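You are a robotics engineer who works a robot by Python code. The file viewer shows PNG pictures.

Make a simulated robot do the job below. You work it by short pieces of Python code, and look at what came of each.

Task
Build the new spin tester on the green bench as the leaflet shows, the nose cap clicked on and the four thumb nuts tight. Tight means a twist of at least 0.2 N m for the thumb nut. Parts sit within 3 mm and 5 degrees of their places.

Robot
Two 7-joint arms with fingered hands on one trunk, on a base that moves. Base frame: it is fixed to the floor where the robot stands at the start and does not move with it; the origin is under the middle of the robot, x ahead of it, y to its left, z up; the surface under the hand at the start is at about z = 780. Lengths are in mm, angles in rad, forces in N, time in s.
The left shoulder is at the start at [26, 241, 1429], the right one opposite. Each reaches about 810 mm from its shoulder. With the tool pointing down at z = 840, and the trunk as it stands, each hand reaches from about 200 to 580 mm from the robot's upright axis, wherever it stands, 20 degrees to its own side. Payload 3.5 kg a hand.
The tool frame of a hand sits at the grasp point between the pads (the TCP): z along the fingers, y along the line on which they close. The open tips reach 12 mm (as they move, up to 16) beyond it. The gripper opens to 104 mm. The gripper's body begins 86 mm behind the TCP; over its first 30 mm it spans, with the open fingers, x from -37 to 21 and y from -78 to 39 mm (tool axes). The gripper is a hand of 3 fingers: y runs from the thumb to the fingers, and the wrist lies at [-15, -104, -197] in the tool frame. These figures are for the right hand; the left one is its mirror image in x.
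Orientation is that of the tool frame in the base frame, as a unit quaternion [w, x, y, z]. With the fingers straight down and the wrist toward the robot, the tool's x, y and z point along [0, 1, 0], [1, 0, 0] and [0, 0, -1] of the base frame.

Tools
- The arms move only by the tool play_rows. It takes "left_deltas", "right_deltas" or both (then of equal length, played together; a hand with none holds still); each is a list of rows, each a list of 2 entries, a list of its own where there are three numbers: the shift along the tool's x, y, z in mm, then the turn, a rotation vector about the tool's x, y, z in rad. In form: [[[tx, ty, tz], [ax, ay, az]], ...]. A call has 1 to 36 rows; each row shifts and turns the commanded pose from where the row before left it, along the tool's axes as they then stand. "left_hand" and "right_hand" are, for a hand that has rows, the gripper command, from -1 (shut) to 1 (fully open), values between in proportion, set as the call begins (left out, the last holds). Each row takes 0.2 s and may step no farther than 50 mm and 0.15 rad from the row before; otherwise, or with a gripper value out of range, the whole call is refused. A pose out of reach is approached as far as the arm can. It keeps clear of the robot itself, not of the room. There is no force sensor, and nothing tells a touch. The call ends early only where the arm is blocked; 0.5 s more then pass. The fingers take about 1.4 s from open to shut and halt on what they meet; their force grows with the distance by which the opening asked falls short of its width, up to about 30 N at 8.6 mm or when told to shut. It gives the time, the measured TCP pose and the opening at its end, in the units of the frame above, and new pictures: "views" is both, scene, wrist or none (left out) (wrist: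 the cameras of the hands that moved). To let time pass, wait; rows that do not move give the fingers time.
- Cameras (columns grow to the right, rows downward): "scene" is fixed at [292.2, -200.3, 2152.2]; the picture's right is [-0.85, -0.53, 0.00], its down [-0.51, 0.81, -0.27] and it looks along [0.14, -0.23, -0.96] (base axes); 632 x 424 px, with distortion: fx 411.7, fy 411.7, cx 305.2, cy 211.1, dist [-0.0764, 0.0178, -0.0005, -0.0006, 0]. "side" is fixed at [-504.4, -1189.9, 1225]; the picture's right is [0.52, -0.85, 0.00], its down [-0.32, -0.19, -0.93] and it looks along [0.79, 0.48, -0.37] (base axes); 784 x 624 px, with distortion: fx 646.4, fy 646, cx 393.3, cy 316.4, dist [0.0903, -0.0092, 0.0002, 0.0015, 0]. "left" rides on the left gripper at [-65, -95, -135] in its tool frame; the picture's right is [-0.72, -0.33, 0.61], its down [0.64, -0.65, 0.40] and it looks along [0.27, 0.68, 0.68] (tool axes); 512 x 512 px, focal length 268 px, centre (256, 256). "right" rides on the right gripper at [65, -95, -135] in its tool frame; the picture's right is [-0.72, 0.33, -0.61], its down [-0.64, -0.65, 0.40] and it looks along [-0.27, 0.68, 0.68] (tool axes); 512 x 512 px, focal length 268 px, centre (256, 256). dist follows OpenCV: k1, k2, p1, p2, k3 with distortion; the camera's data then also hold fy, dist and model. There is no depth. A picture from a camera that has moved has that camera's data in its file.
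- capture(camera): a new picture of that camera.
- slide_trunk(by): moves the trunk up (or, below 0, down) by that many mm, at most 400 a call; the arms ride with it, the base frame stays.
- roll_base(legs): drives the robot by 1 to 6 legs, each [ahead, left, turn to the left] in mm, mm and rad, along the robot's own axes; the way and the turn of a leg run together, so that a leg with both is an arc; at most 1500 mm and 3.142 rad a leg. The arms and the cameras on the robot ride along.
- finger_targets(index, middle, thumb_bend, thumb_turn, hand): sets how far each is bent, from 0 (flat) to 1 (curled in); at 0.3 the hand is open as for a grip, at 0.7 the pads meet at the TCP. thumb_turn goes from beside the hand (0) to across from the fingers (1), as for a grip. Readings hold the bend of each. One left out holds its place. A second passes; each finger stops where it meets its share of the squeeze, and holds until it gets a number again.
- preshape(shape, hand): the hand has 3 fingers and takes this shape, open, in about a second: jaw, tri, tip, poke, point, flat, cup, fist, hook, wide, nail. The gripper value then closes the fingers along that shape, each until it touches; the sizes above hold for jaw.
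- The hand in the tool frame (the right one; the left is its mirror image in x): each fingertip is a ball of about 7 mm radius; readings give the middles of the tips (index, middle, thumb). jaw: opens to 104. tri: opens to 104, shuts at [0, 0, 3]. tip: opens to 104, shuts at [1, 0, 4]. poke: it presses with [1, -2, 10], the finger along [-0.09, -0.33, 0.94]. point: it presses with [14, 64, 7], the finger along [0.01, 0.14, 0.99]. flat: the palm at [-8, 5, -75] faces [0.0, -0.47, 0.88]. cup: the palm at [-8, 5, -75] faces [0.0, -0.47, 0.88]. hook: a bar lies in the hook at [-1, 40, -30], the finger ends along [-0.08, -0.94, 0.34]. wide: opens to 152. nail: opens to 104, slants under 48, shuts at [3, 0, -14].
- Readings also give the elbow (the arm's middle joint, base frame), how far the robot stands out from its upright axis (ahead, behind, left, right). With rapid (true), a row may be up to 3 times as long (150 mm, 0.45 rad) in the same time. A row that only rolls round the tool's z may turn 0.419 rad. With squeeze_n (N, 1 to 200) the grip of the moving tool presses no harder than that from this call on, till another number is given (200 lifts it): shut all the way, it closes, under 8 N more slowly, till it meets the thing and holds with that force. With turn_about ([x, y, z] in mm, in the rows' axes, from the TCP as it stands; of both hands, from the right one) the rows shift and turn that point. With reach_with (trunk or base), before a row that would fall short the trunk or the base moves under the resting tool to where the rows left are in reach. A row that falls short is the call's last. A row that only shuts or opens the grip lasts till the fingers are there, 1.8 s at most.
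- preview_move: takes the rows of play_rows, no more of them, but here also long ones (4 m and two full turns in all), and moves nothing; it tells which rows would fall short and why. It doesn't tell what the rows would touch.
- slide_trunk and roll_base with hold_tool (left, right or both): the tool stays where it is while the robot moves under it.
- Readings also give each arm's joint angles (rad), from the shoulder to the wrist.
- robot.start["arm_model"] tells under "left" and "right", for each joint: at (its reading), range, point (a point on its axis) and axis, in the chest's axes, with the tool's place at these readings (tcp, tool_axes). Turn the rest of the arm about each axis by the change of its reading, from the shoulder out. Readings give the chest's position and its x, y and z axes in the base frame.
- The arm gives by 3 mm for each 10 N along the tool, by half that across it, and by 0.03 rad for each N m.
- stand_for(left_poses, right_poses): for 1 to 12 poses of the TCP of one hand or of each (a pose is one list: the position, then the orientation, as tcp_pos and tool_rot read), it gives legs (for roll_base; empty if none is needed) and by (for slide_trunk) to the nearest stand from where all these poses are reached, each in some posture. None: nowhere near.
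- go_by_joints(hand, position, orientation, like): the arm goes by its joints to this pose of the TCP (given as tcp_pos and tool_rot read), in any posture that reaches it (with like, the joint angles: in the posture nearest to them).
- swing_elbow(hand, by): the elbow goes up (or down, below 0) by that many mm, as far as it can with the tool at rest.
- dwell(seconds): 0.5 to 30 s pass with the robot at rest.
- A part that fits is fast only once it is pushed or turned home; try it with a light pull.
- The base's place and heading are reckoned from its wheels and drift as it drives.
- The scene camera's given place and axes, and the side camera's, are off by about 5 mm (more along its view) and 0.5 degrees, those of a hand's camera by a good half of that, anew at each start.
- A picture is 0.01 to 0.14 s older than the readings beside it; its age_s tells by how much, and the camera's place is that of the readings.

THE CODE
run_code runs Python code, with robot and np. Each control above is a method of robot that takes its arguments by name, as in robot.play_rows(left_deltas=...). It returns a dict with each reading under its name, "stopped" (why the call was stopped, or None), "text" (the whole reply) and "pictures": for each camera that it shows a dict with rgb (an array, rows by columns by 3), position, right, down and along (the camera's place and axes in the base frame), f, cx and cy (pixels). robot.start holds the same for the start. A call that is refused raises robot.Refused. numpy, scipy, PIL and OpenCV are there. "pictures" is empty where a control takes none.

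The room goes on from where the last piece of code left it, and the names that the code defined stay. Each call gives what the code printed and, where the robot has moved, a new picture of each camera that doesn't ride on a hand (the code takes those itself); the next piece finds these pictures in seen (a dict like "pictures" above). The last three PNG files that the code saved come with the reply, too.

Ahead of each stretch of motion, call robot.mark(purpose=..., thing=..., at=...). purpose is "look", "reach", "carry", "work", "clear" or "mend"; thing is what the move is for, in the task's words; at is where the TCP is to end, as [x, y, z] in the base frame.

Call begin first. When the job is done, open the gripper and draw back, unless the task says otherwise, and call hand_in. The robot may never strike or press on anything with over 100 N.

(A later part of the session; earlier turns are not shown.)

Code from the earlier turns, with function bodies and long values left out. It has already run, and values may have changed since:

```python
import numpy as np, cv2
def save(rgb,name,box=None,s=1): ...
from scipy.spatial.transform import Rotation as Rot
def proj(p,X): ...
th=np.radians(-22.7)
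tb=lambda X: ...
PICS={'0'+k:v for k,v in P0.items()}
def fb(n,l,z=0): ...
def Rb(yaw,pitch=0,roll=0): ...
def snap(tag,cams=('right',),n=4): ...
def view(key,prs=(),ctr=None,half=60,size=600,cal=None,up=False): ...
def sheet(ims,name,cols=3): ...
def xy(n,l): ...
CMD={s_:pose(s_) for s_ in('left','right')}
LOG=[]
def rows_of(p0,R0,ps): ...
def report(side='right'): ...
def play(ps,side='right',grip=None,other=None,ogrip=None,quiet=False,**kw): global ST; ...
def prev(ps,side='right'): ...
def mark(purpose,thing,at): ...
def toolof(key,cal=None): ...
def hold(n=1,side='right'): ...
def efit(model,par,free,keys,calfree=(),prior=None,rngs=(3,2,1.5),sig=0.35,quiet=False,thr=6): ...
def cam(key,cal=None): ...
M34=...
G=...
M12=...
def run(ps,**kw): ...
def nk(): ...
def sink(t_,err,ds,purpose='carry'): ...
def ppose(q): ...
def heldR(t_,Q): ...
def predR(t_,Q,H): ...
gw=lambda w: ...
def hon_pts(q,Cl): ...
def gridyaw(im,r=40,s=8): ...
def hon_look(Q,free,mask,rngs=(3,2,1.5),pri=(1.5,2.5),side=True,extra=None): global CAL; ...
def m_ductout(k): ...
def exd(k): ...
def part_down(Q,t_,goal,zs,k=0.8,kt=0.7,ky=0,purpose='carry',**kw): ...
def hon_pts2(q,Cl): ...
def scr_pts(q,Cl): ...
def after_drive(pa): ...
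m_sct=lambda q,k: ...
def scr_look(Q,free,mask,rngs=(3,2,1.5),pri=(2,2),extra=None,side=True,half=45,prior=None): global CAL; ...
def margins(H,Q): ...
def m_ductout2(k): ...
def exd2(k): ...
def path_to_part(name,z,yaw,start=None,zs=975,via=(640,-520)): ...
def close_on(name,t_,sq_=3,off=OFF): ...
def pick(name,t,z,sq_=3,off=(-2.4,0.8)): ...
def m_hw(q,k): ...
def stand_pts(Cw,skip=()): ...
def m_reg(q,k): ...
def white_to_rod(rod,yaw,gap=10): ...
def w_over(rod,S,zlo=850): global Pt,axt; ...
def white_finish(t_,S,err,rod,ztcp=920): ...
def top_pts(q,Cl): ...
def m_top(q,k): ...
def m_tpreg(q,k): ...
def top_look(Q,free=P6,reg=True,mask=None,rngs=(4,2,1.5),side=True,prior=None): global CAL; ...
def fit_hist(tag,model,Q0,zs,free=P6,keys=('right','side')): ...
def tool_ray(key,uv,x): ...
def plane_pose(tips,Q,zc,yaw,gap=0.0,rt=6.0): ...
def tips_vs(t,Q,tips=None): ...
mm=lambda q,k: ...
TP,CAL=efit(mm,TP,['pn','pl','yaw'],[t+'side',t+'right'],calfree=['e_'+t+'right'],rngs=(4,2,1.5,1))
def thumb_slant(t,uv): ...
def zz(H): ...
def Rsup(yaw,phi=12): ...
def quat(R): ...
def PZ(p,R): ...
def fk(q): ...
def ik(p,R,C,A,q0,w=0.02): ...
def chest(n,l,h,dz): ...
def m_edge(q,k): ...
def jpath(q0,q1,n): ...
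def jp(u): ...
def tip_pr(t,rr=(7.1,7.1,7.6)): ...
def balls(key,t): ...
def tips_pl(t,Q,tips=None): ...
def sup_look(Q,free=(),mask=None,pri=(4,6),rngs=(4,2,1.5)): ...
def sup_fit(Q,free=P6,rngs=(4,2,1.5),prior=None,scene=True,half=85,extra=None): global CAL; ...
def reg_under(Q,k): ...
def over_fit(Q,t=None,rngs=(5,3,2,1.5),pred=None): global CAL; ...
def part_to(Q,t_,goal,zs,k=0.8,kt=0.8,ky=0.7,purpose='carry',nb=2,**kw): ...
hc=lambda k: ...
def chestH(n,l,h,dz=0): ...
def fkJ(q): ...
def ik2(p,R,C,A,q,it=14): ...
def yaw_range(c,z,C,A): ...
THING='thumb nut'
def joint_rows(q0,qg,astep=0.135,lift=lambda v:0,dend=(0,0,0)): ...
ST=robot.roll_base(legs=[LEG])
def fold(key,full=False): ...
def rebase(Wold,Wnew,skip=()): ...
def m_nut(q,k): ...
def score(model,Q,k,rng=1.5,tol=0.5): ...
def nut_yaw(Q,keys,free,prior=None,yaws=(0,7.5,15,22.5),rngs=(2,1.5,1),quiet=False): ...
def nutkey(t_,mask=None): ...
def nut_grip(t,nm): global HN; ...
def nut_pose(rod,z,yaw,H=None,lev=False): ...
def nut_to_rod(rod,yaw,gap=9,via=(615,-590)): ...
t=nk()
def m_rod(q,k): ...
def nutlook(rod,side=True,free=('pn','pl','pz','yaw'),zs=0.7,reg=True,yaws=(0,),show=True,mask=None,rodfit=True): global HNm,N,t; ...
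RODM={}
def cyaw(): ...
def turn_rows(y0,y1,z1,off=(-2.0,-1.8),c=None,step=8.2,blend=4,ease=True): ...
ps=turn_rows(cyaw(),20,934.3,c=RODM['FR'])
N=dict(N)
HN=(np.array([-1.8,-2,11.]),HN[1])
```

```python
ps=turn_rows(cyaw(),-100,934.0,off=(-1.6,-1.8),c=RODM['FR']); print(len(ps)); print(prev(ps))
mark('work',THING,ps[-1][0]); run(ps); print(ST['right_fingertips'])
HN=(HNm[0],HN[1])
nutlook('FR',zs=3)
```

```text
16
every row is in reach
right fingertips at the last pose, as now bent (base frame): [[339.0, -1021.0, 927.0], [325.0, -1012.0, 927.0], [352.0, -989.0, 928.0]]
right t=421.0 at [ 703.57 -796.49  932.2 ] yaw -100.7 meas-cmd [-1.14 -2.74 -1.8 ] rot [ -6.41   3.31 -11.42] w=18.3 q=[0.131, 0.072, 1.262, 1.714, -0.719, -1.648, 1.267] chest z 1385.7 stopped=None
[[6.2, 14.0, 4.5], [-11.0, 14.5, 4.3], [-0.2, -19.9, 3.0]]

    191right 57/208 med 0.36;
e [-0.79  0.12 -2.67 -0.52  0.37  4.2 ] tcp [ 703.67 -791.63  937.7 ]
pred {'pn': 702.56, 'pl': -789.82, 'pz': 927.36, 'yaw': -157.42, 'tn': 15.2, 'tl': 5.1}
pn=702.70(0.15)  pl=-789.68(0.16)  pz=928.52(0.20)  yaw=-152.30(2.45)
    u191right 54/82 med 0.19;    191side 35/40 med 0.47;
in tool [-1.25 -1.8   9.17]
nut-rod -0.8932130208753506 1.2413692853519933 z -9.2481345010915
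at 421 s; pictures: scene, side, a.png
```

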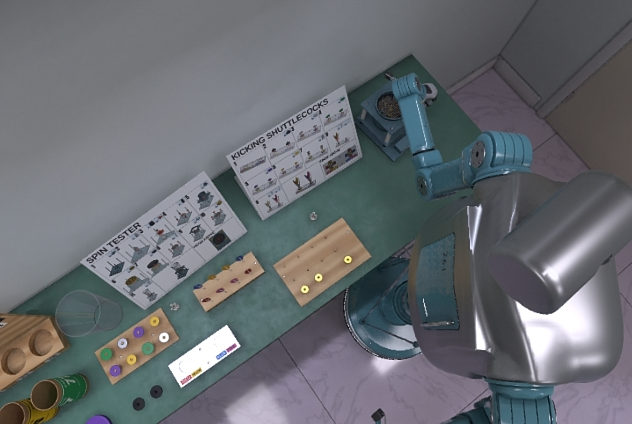

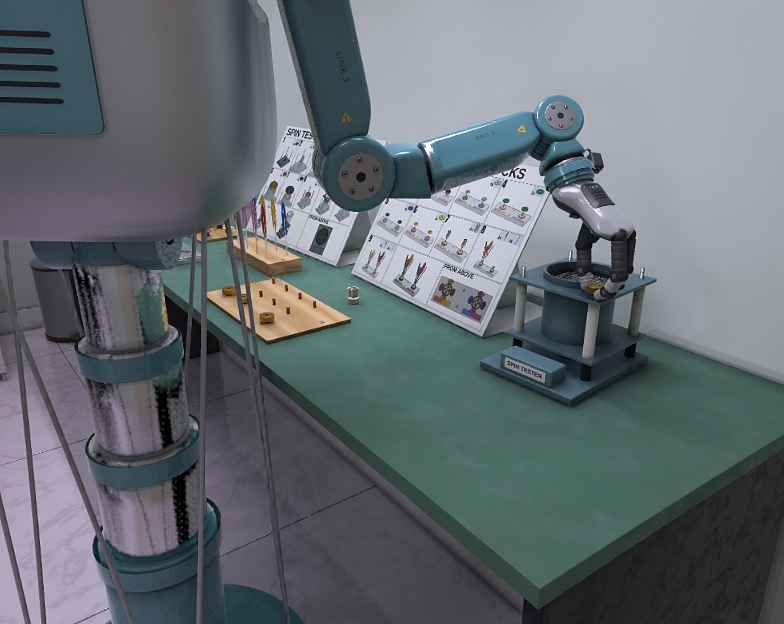

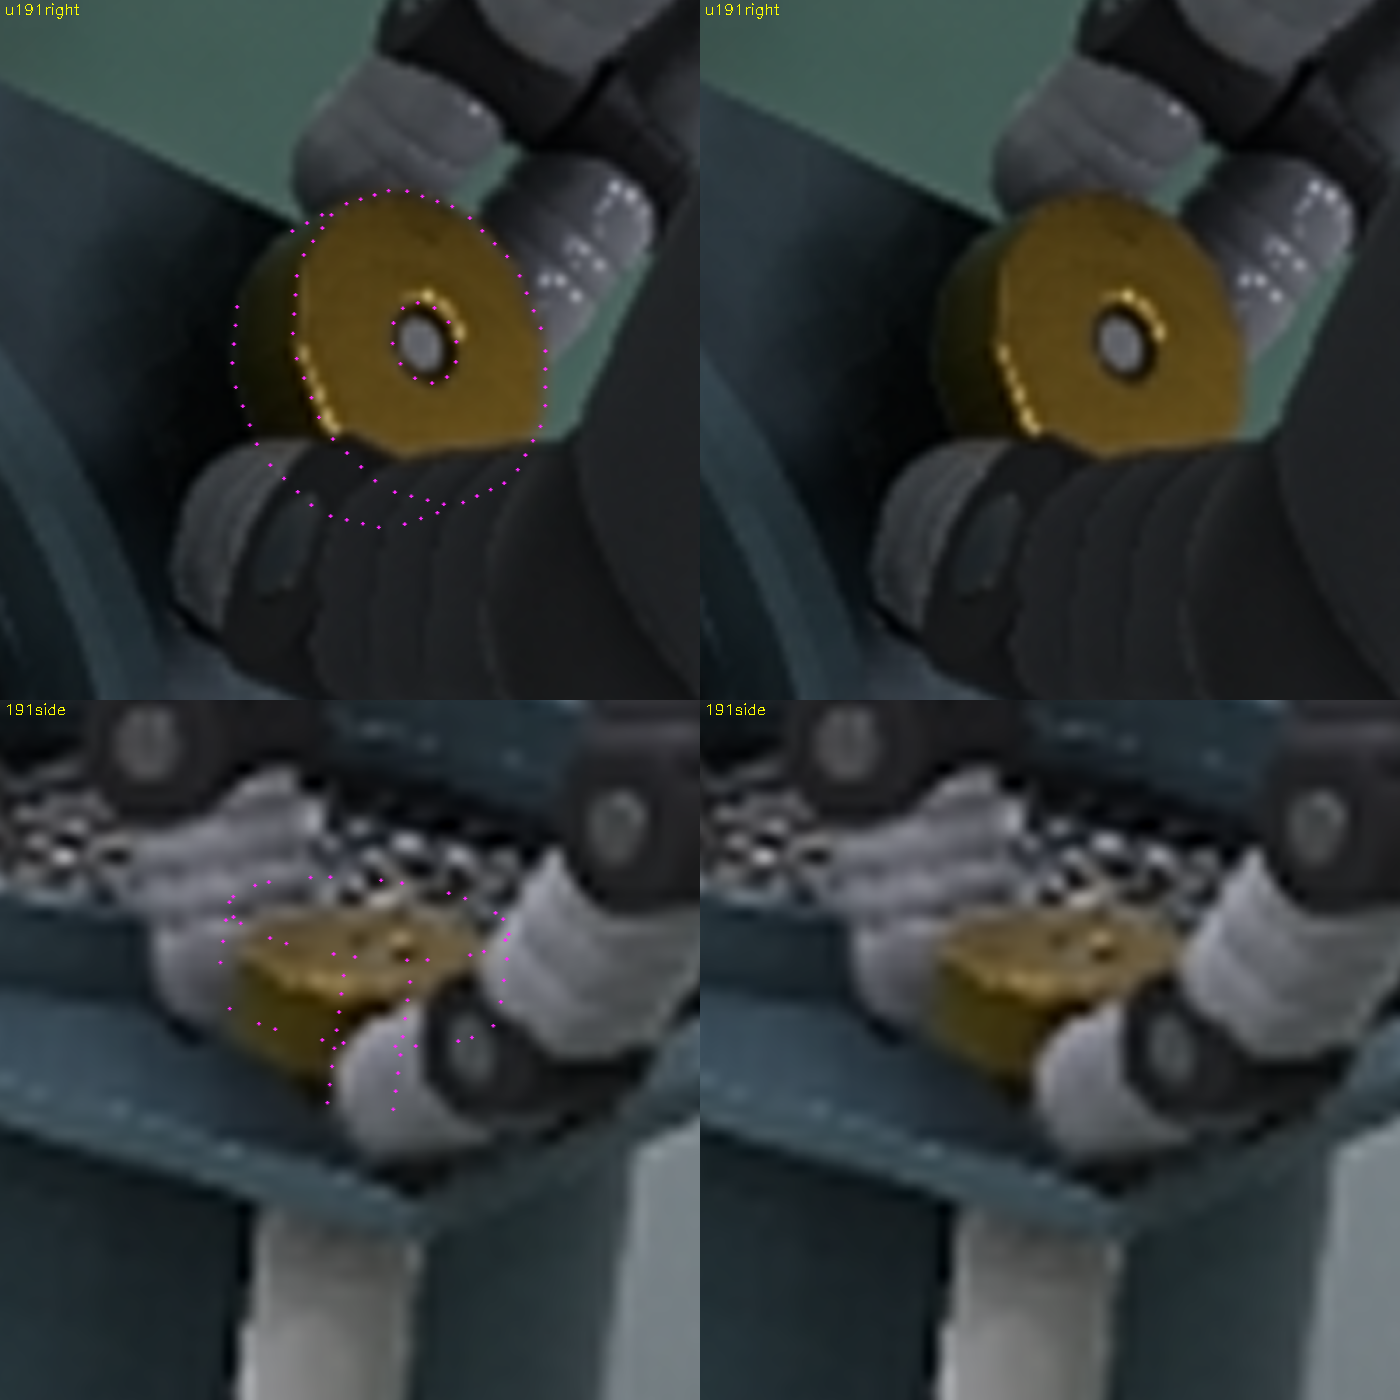

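```python
def tipdepth(t_,Q=None,show=False):
    """height of the rod tip over the nut's top face, from the hand picture alone"""
    k=nutkey(t_); Q=Q or predR(t_,N,(np.array([-1.5,-1.9,10.5]),HN[1])); Q=dict(Q,tn=0,tl=0)
    Q,_=efit(m_nut,Q,['pn','pl'],[k],rngs=(3,2),quiet=True,thr=2.5)
    Q=nut_yaw(dict(Q,bore=0),[k],['pn','pl','yaw'],yaws=(0,10,20),quiet=True)
    p=cam(k); P,R=ppose(Q); top=P+R[:,2]*Q['H']; hs=np.arange(-3,5.01,0.05); U=proj(p,top+hs[:,None]*R[:,2])
    im=p['rgb'].astype(float); c=U[70]; x0,y0=int(c[0])-9,int(c[1])-9; w=im[y0:y0+19,x0:x0+19]
    g=np.clip(w[...,2]-0.6*w[...,0],0,None); yy,xx=np.mgrid[y0:y0+19,x0:x0+19]; g=g*(np.hypot(xx-c[0],yy-c[1])<8); g=np.clip(g-0.5*g.max(),0,None)
    m=np.array([(g*xx).sum(),(g*yy).sum()])/g.sum(); d=np.linalg.norm(U-m,axis=1); i=d.argmin()
    return round(hs[i],2),round(d[i],2),Q
for a in ('188','189','190','191'):
    h,d,Q=tipdepth(a); T,R=toolof(a+'right'); y=np.degrees(np.arctan2(R[1,1],R[0,1])-th); print(a,h,d,'yaw in hand',round((Q['yaw']-y)%30,1),'hand yaw',round(y,1))
```

```text
188 -0.85 0.2 yaw in hand 28.0 hand yaw 120.4
189 -0.9 0.38 yaw in hand 3.4 hand yaw 120.4
190 -0.5 0.06 yaw in hand 6.0 hand yaw 19.7
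191 -0.55 0.32 yaw in hand 8.7 hand yaw -100.1
at 421 s; pictures: none, as the robot has not moved
```

```python
ps=turn_rows(cyaw(),-205,934.0,off=(-1.6,-1.8),c=RODM['FR']); print(len(ps)); print(prev(ps))
C_,A_=None,None
mark('work',THING,ps[-1][0]); run(ps); print(ST['right_fingertips'])
HN=(np.array([-1.4,-1.8,10.5]),HN[1])
nutlook('FR',zs=3); print(tipdepth(t)[:2])
save(view(t+'right',m_reg(G,t+'right'),ctr=(256,256),half=256,size=1024),'b.png')
```

```text
15
every row is in reach
right fingertips at the last pose, as now bent (base frame): [[325.0, -997.0, 927.0], [338.0, -985.0, 927.0], [352.0, -1018.0, 928.0]]
right t=424.4 at [ 699.53 -795.9   932.5 ] yaw 153.9 meas-cmd [-1.61 -3.51 -1.5 ] rot [ -1.44  -1.39 -18.86] w=18.3 q=[0.752, 0.693, 2.08, 0.963, -1.33, -1.869, 2.587] chest z 1385.7 stopped=None
[[6.2, 14.0, 4.5], [-11.0, 14.5, 4.3], [1.4, -19.5, 3.4]]

    192right 124/294 med 0.29;
e [-0.3   2.45 -0.65  2.12 -1.28  4.06] tcp [ 700.09 -792.99  935.37]
pred {'pn': 702.34, 'pl': -792.49, 'pz': 924.88, 'yaw': 97.17, 'tn': -4.3, 'tl': -8.8}
pn=703.34(0.13)  pl=-791.80(0.18)  pz=925.38(0.20)  yaw=89.62(2.63)
    u192right 50/82 med 0.23;    192side 33/38 med 0.33;
in tool [-2.46 -2.4  10.  ]
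nut-rod -0.25340022776936166 -0.8711244433196725 z -12.387008734556616
(np.float64(-0.0), np.float64(0.24))
at 424 s; pictures: scene, side, a.png, b.png
```

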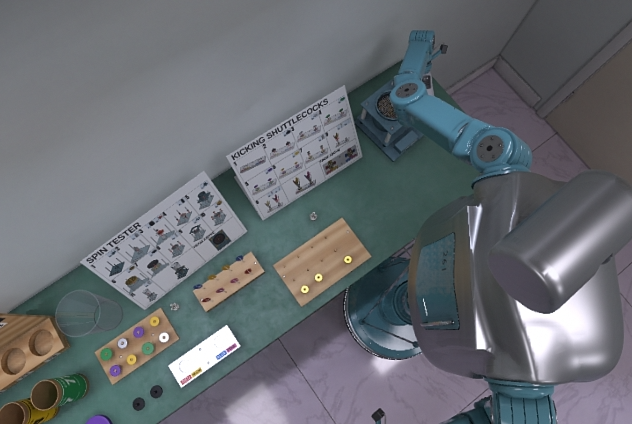

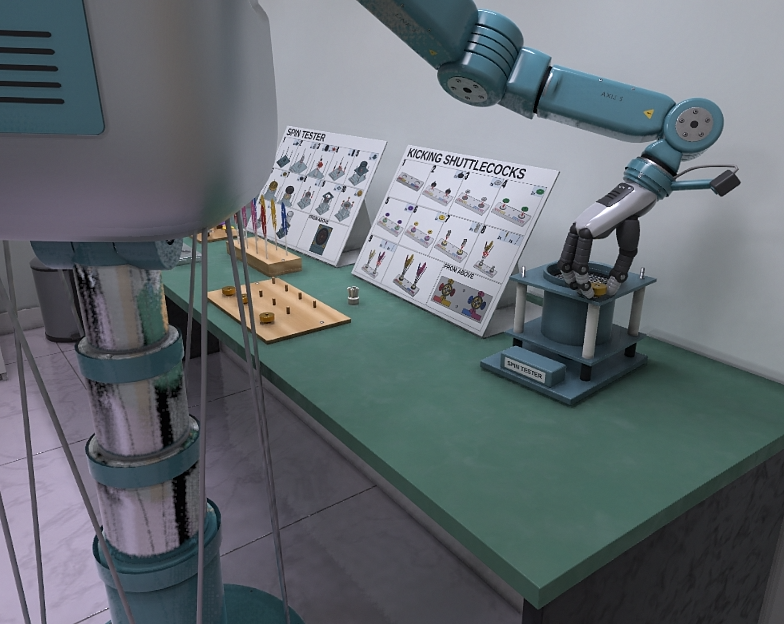

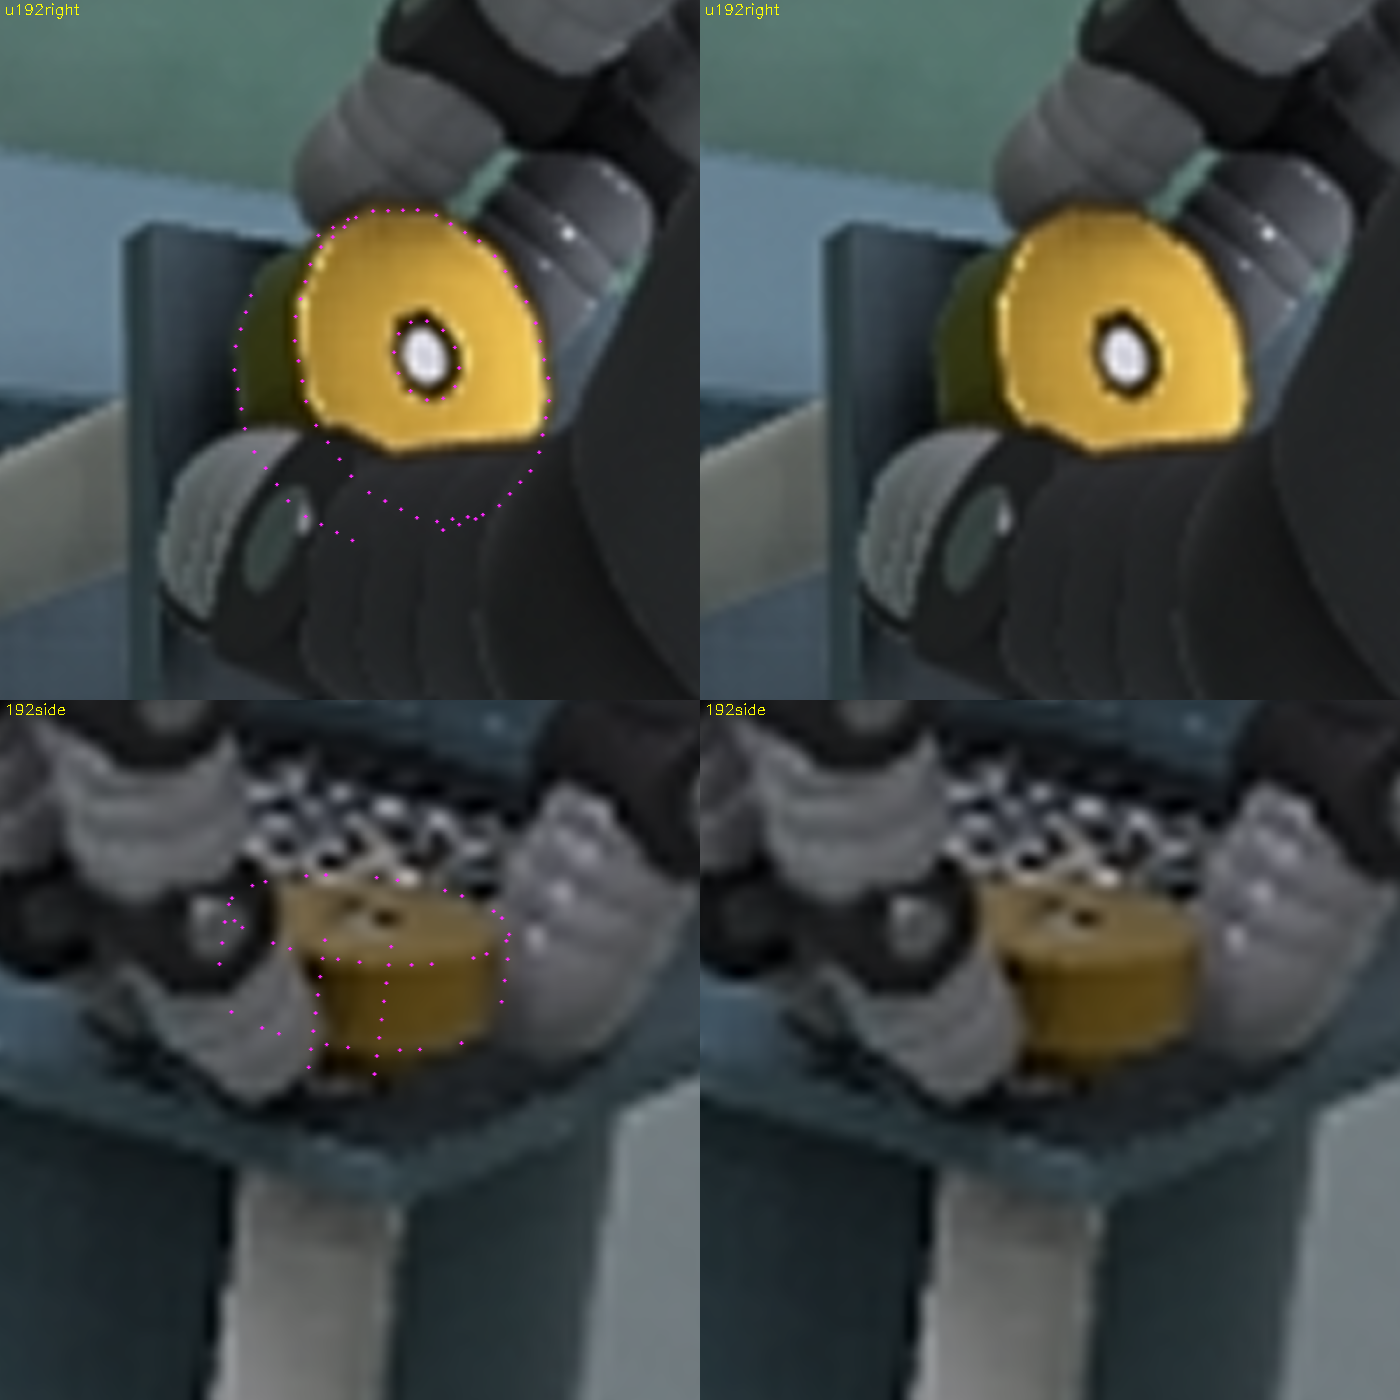

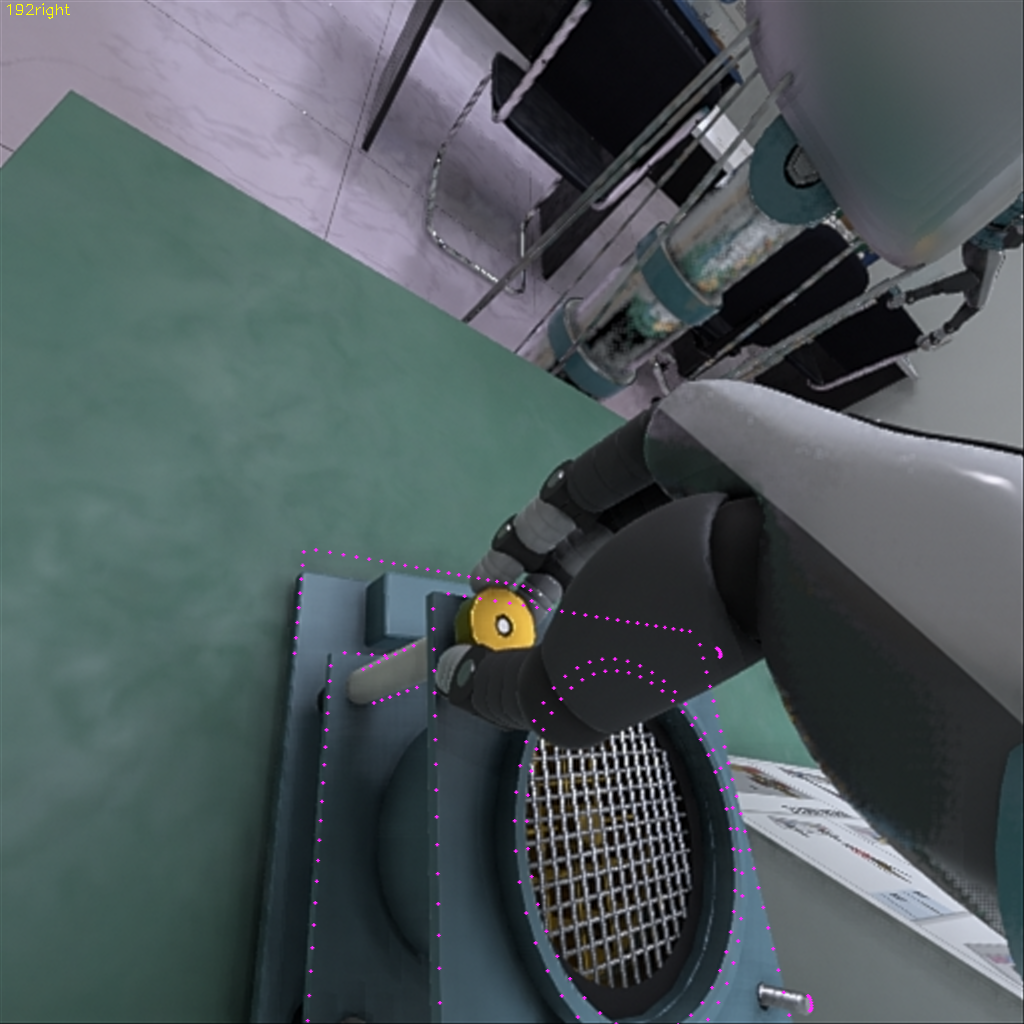

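```python
YAW=[-205.]
def play_about(ps,about=(0,0,0),**kw):
    """like play; rows are given for the tool point about, so that pure rolls stay pure"""
    global ST
    a=np.array(about,float); p0,R0=CMD['right']; rows=rows_of(p0+R0@a,R0,[(p+R@a,R) for p,R in ps])
    rows=[[[0. if abs(v)<1e-6 else v for v in s],[0. if abs(v)<1e-8 else v for v in r]] for s,r in rows]
    assert len(rows)<=36
    if np.any(a): kw['turn_about']=a.tolist()
    tx=robot.preview_move(right_deltas=rows_of(p0,R0,ps))['text'].split('\n')[0]
    if 'every row' not in tx: raise RuntimeError(tx)
    ST=robot.play_rows(right_deltas=rows,**kw); CMD['right']=ps[-1]
    LOG.append(('right',CMD['right'],{k:v for k,v in ST.items() if k!='pictures'}))
    if ST['stopped']: print(ST['text'])
    report(); return not ST['stopped']
def ramp(total,mx,first,last):
    """row angles (deg): first and last as given, the middle even and at most mx"""
    rest=abs(total)-sum(first)-sum(last); n=int(np.ceil(rest/mx)); return np.sign(total)*np.array(list(first)+[rest/n]*n+list(last))
XO=-2.0
def wind_back(rod,y1,z1,w=32,zl=943.5,mx=20,c=None):
    p0,R0=CMD['right']; y0=YAW[0]; c=xy(*(c or RODM[rod])); a=np.array([XO,0,0]); A0=p0+R0@a
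    d=ramp(y1-y0,mx,(0,3,8,14),(13,8,4,1)); ys=y0+np.cumsum(d); n=len(ys); ps=[]
    for i,y in enumerate(ys):
        f={0:0.0,1:0.4}.get(i,1); g={n-3:0.5,n-2:0.9,n-1:1}.get(i,0)
        A=A0+(np.r_[c,zl]-A0)*f; A[2]+=(z1-zl)*g; R=Rb(y); ps.append((A-R@a,R))
    mark('reach',THING,ps[-1][0]); r=play_about(ps,a,right_hand=gw(w)); YAW[0]=y1; return r
wind_back('FR',165,937.0); print(ST['right_fingertips'])
HN=(np.array([-2,0,12.5]),HN[1])
nutlook('FR',zs=3,yaws=(0,10,20)); print(tipdepth(t,N)[:2])
```

```text
right t=430.4 at [ 702.48 -795.96  933.9 ] yaw 164.1 meas-cmd [-0.45 -2.33 -3.1 ] rot [ -4.14  -1.7  -15.03] w=30.0 q=[-0.576, 0.993, 0.506, 0.998, 1.464, -1.789, -2.803] chest z 1387.8 stopped=None
[[5.7, 23.3, 3.5], [-10.2, 22.4, 4.9], [-0.7, -23.9, 2.8]]

    193right 123/276 med 0.33;
e [-1.45  2.39 -0.78  2.71 -0.68  4.57] tcp [ 701.94 -793.67  938.08]
pred {'pn': 702.52, 'pl': -791.77, 'pz': 925.58, 'yaw': 107.28, 'tn': -5.32, 'tl': -6.26}
pn=702.88(0.14)  pl=-791.97(0.14)  pz=925.47(0.18)  yaw=119.43(2.42)
    u193right 56/82 med 0.34;    193side 38/40 med 0.33;
in tool [-1.91 -0.39 12.61]
nut-rod -0.714486474423893 -1.0431269288737894 z -12.298544940614761
(np.float64(-0.2), np.float64(0.39))
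at 430 s; pictures: scene, side, a.png
```

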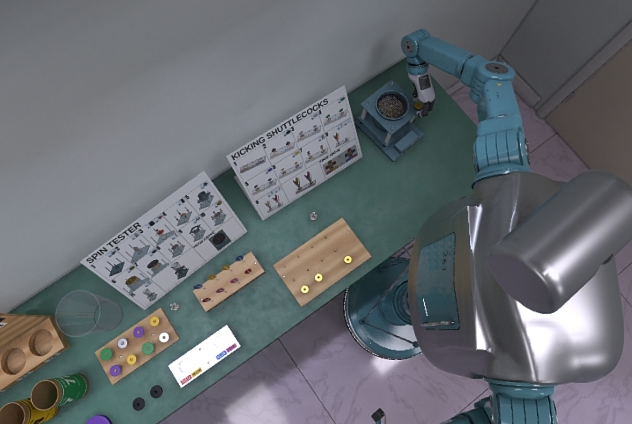

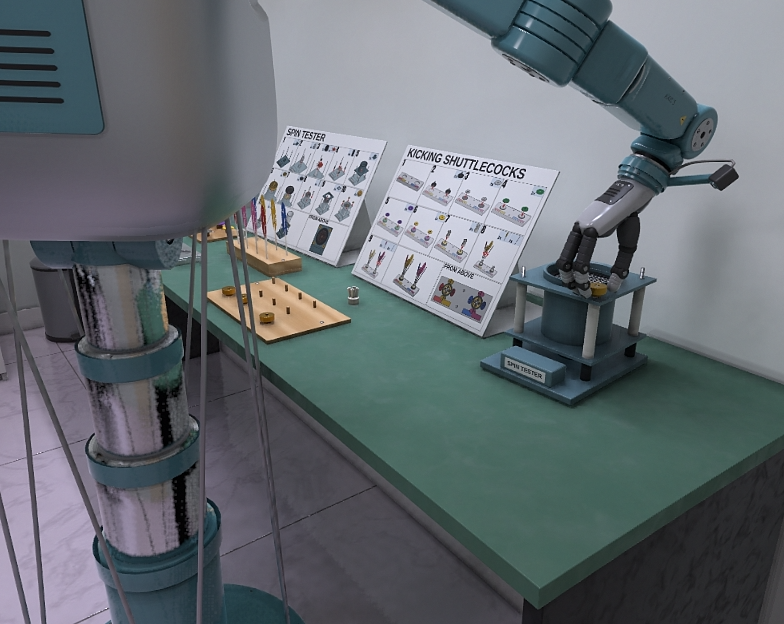

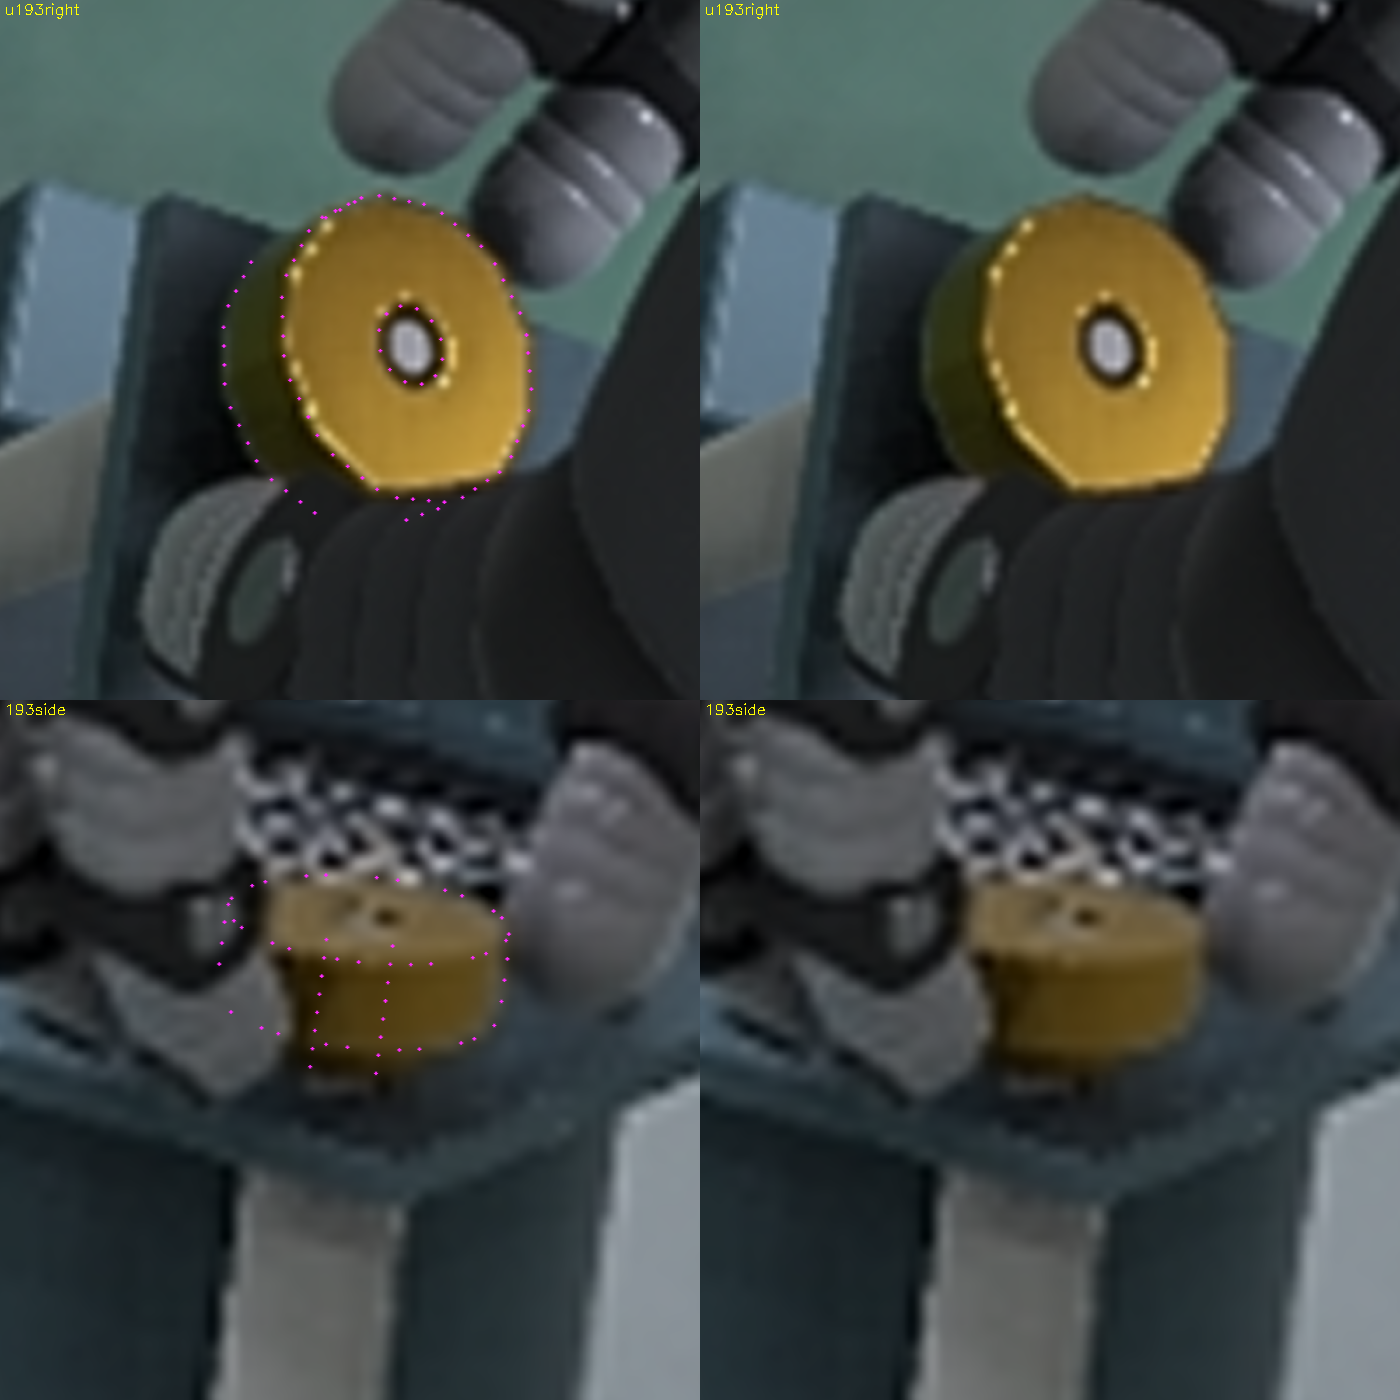

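```python
def stroke(rod,y1,dz=-1.0,sq_=8,mx=15,yo=-1.2,c=None,close=True,first=(3,8),last=(8,3)):
    p0,R0=CMD['right']; y0=YAW[0]; a=np.array([XO,yo,0]); A0=p0+R0@a; A1=np.r_[xy(*(c or RODM[rod])),A0[2]+dz]
    mark('work',THING,A1-Rb(y1)@a)
    if close: play(hold(1),grip=-1,squeeze_n=sq_,quiet=True); print(ST['clock'],ST['right_fingertips'])
    d=ramp(y1-y0,mx,first,last); ys=y0+np.cumsum(d); n=len(ys); ps=[]; nf,nl=len(first),len(last)
    for i,y in enumerate(ys):
        f=min(1,(i+1)/nf); A=A0+(A1-A0)*f; A[2]=A0[2]+dz*(0.6*f+0.4*max(0,(i+1-(n-nl))/nl)); R=Rb(y); ps.append((A-R@a,R))
    r=play_about(ps,a,**({} if close else dict(squeeze_n=sq_))); YAW[0]=y1; print(ST['right_fingertips']); return r
stroke('FR',-205,dz=-1.6)
HN=(np.array([-2,-1.2,12.5]),HN[1])
nutlook('FR',zs=3,yaws=(0,10,20)); print(tipdepth(t,N)[:2])
```

```text
431.6 [[6.1, 15.3, 4.4], [-11.2, 15.3, 3.6], [-0.1, -18.6, 2.2]]
right t=437.5 at [ 701.13 -796.1   934.1 ] yaw 154.3 meas-cmd [-0.39 -3.09 -1.3 ] rot [ -9.75   7.27 -12.54] w=16.4 q=[0.766, 0.696, 2.082, 0.958, -1.354, -1.862, 2.592] chest z 1386.2 stopped=None
[[5.7, 13.9, 3.6], [-11.5, 14.2, 4.0], [1.2, -18.3, 2.4]]

    194right 112/294 med 0.23;
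e [ 1.81  3.4   1.61  2.83  5.53 -2.33] tcp [ 700.79 -789.98  936.24]
pred {'pn': 702.66, 'pl': -788.86, 'pz': 923.71, 'yaw': 97.34, 'tn': 3.2, 'tl': 5.74}
pn=702.91(0.14)  pl=-788.76(0.17)  pz=923.31(0.21)  yaw=118.67(2.69)
    u194right 53/82 med 0.32;    194side 32/40 med 0.34;
in tool [-2.2  -1.38 12.9 ]
nut-rod -0.6792543211358861 2.165782866135487 z -14.461847142783085
(np.float64(0.75), np.float64(0.54))
at 438 s; pictures: scene, side, a.png
```

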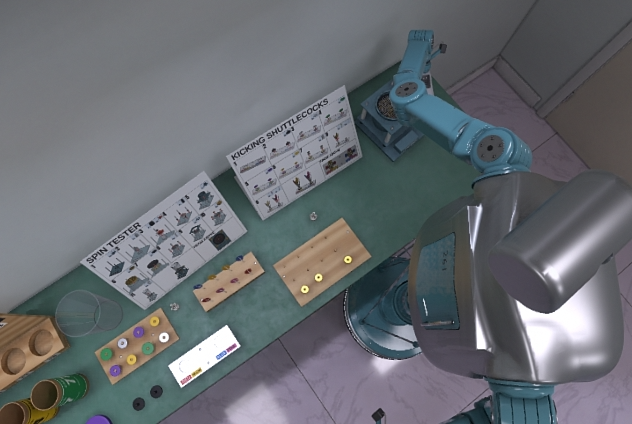

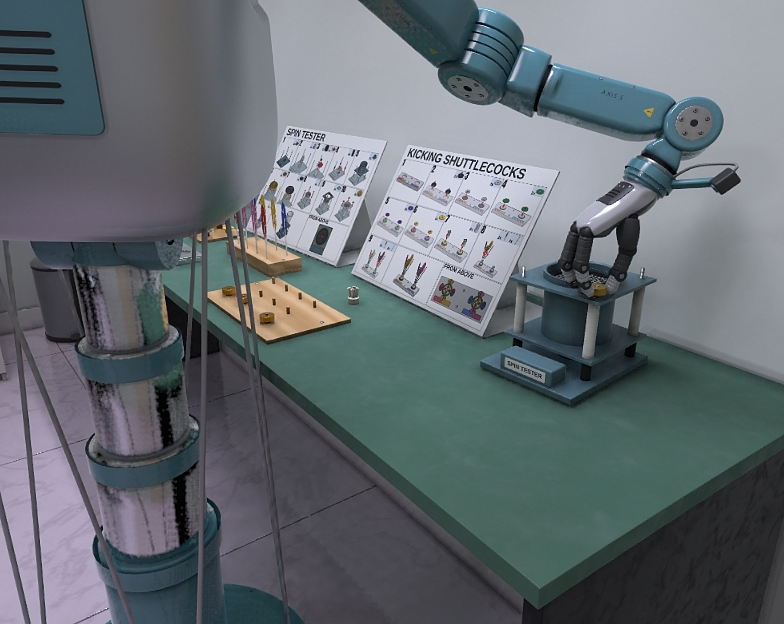

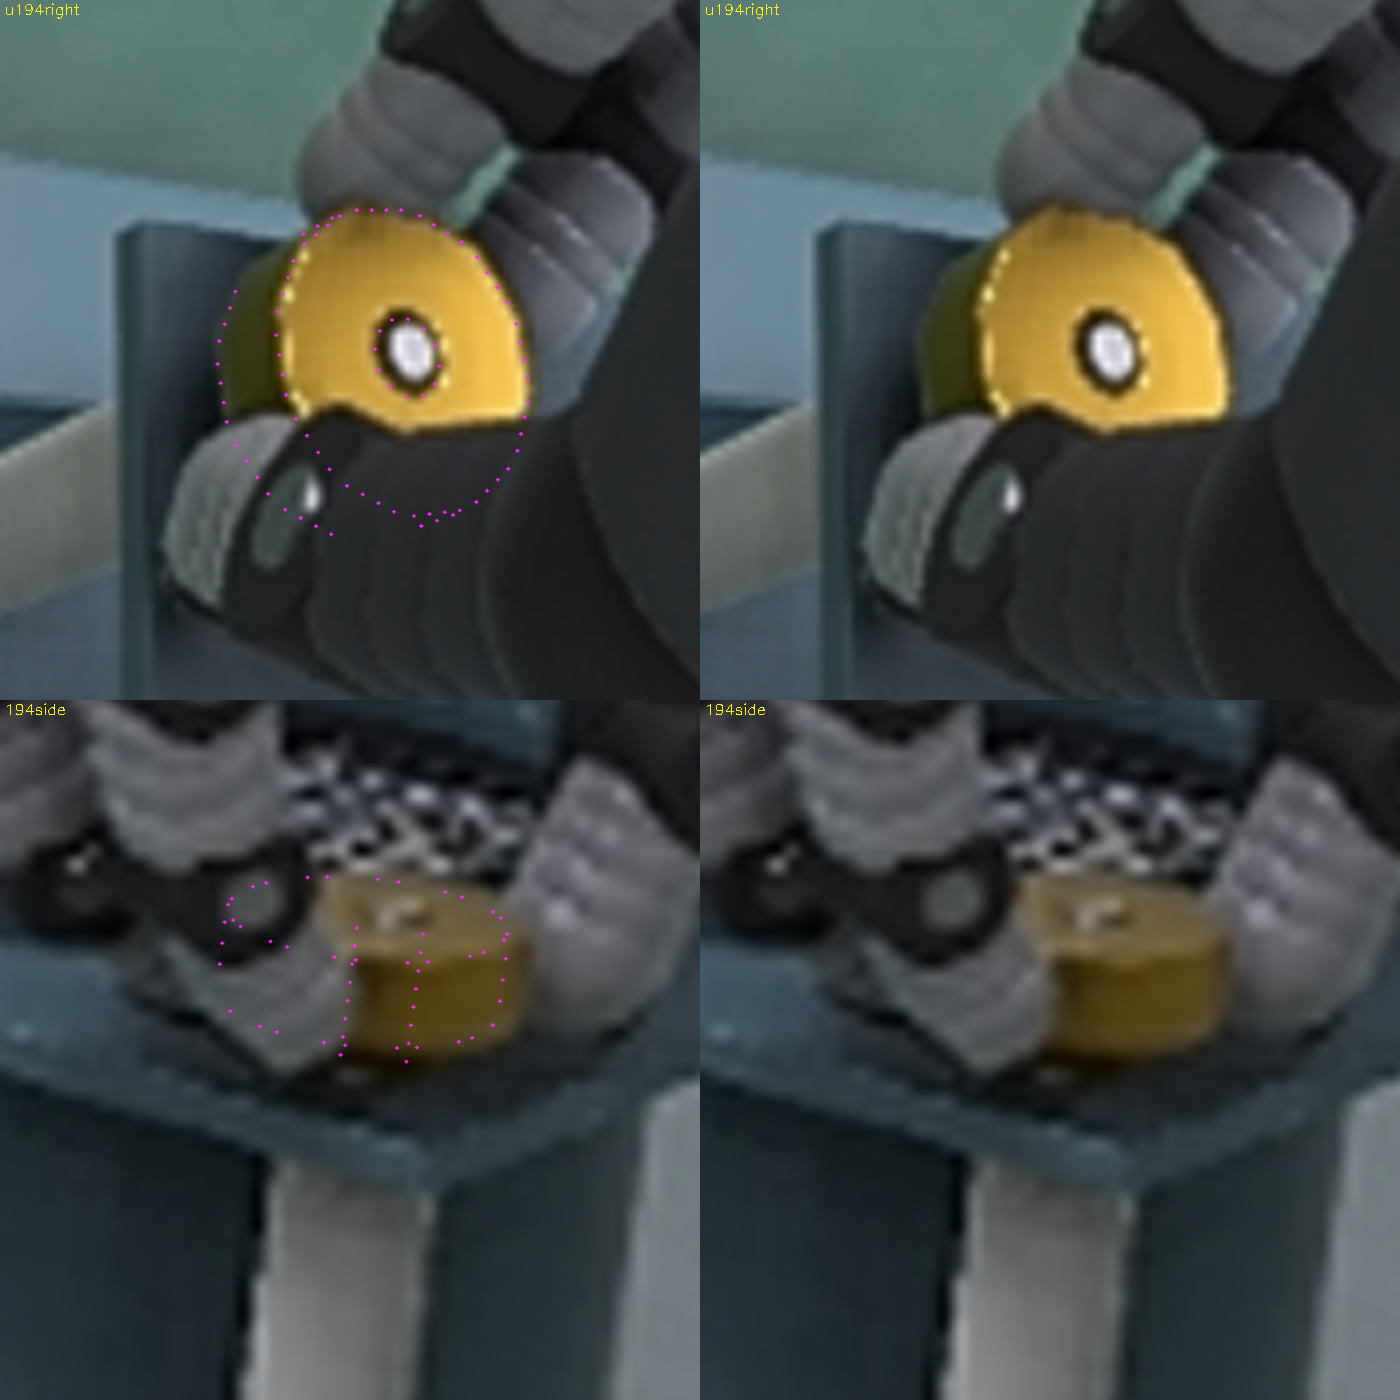

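```python
def quicklook(side=True,name='a.png',zt=12.5):
    """hand picture of the nut: its place in the tool, its facet angle, the rod tip's height over it"""
    global t,N
    t=nk(); snap(t,('right','side') if side else ('right',),4); PICS[t+'right']['mask']=M34|M12
    Q=predR(t,N,(np.array([-2,-0.8,zt]),HN[1])); h,d,Q=tipdepth(t,Q); T,R=toolof(t+'right'); y=np.degrees(np.arctan2(R[1,1],R[0,1])-th)
    print(t,'tip over nut',h,d,'facet',round(Q['yaw']%30,1),'in hand',round((Q['yaw']-y)%30,1),'hand yaw',round(y,1),'nut in tool',heldR(t,Q)[0])
    k='u'+t+'right'; ims=[view(k,m_nut(Q,k),ctr=(242,312),half=40,size=600),view(k,(),ctr=(242,312),half=40,size=600)]
    if side: ims.append(view(t+'side',(),ctr=tuple(proj(cam(t+'side'),fb(*RODM[ROD[0]],926))[0]),half=25,size=600))
    sheet(ims,name,3); return Q
ROD=['FR']
wind_back('FR',165,935.7)
stroke('FR',-205,dz=-1.2)
Q=quicklook()
```

```text
right t=443.5 at [ 702.93 -795.99  934.  ] yaw 164.4 meas-cmd [-0.   -2.36 -1.7 ] rot [ -8.28  -3.39 -10.56] w=33.1 q=[-0.572, 1.007, 0.478, 0.988, 1.482, -1.777, -2.808] chest z 1387.0 stopped=None
445.0 [[6.0, 15.5, 3.2], [-10.6, 15.1, 3.3], [1.2, -17.5, 3.2]]
right t=451.1 at [ 700.86 -796.75  931.4 ] yaw 154.2 meas-cmd [-0.66 -3.75 -3.1 ] rot [ -8.49   0.17 -14.41] w=18.9 q=[0.749, 0.691, 2.073, 0.958, -1.323, -1.869, 2.594] chest z 1386.9 stopped=None
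[[6.0, 14.6, 2.8], [-10.6, 15.1, 3.3], [1.2, -17.5, 3.2]]
Traceback (most recent call last):
  File "code275", line 5, in quicklook
    Q=predR(t,N,(np.array([-2,-0.8,zt]),HN[1])); h,d,Q=tipdepth(t,Q); T,R=toolof(t+'right'); y=np.degrees(np.arctan2(R[1,1],R[0,1])-th)
                                                       ~~~~~~~~^^^^^
  File "code271", line 3, in tipdepth
    k=nutkey(t_); Q=Q or predR(t_,N,(np.array([-1.5,-1.9,10.5]),HN[1])); Q=dict(Q,tn=0,tl=0)
  File "code259", line 3, in nutkey
    k=unmasked(t_); PICS[k]['mask']=MN if mask is None else mask; return k
  File "code61", line 12, in unmasked
    PICS['u'+t_+'right']=dict(PICS[t_+'right'],mask=None); CAL['e_u'+t_+'right']=CAL['e_'+t_+'right'].copy(); return 'u'+t_+'right'
                                                                                 ~~~^^^^^^^^^^^^^^^^^
KeyError: 'e_195right'
at 451 s; pictures: scene, side
```

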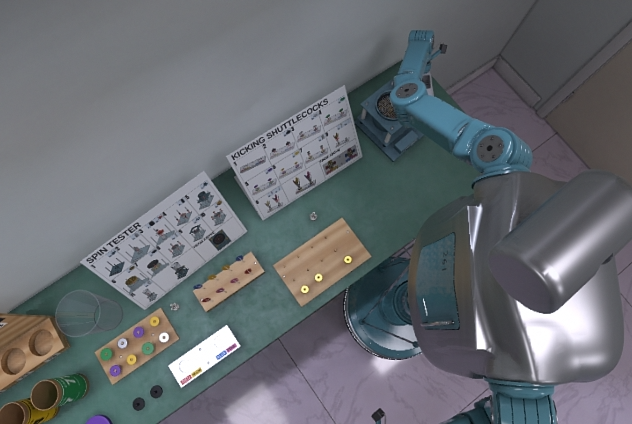

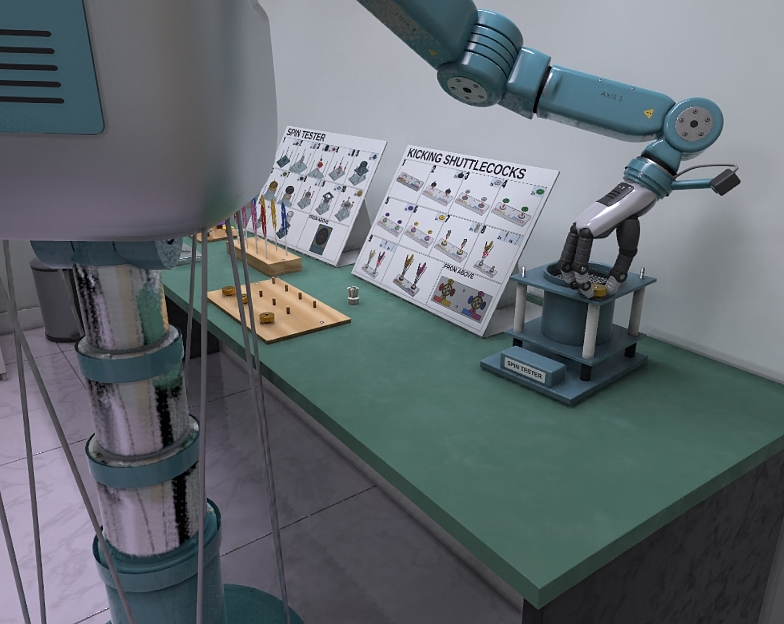

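```python
def quicklook(side=True,name='a.png',zt=12.5,new=True):
    global t,N
    if new: t=nk(); snap(t,('right','side') if side else ('right',),4); PICS[t+'right']['mask']=M34|M12
    CAL.setdefault('e_'+t+'right',np.zeros(6))
    Q=predR(t,N,(np.array([-2,-0.8,zt]),HN[1])); h,d,Q=tipdepth(t,Q); T,R=toolof(t+'right'); y=np.degrees(np.arctan2(R[1,1],R[0,1])-th)
    print(t,'tip over nut',h,d,'facet',round(Q['yaw']%30,1),'in hand',round((Q['yaw']-y)%30,1),'hand yaw',round(y,1),'nut in tool',heldR(t,Q)[0])
    k='u'+t+'right'; ims=[view(k,m_nut(Q,k),ctr=(242,312),half=40,size=600),view(k,(),ctr=(242,312),half=40,size=600)]
    if side: ims.append(view(t+'side',(),ctr=tuple(proj(cam(t+'side'),fb(*RODM[ROD[0]],926))[0]),half=25,size=600))
    sheet(ims,name,3); return Q
Q=quicklook(new=False)
```

```text
195 tip over nut 1.45 0.4 facet 27.5 in hand 23.0 hand yaw 154.5 nut in tool [-2.09 -0.99 12.5 ]
at 451 s; pictures: a.png
```

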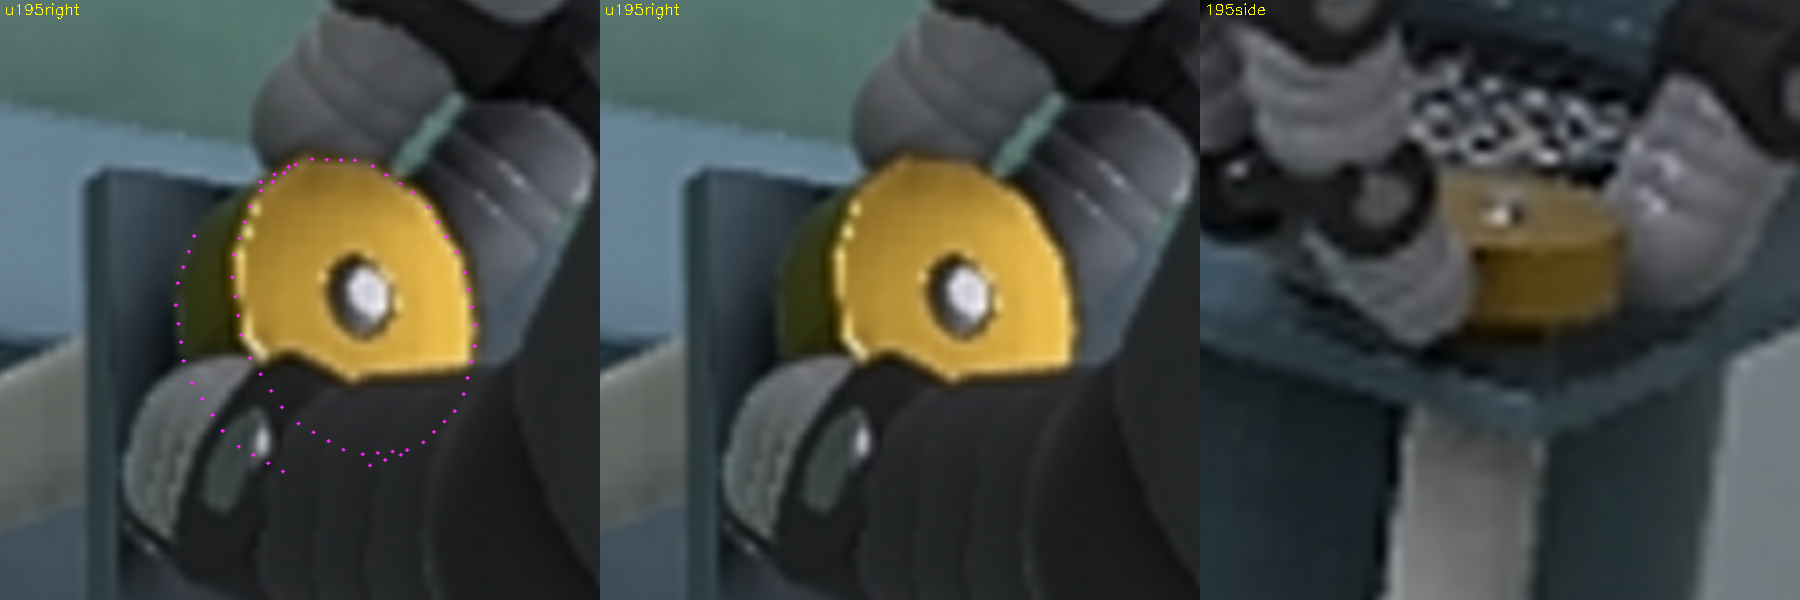

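```python
def topdown(t_,Q,half=17,px=20):
    k='u'+t_+'right'; p=cam(k); P,R=ppose(dict(Q,yaw=0,tn=0,tl=0)); s=np.arange(-half,half,1/px); A,B=np.meshgrid(s,-s)
    X=P+[0,0,Q['H']]+A.reshape(-1,1)*R[:,0]+B.reshape(-1,1)*R[:,1]; U=proj(p,X).astype(np.float32).reshape(*A.shape,2)
    return cv2.remap(p['rgb'],U[...,0],U[...,1],cv2.INTER_LANCZOS4)
ims=[]
for a,z in(('189',10.3),('192',10),('193',12.6),('194',12.9),('195',12.5),('191',10)):
    Q=tipdepth(a,predR(a,N,(np.array([-2,-0.8,z]),HN[1])))[2]; im=topdown(a,Q,px=16).copy(); cv2.putText(im,a,(4,14),0,0.5,(255,255,0),1); ims.append(im)
sheet(ims,'a.png',3)
```

```text
at 451 s; pictures: a.png
```

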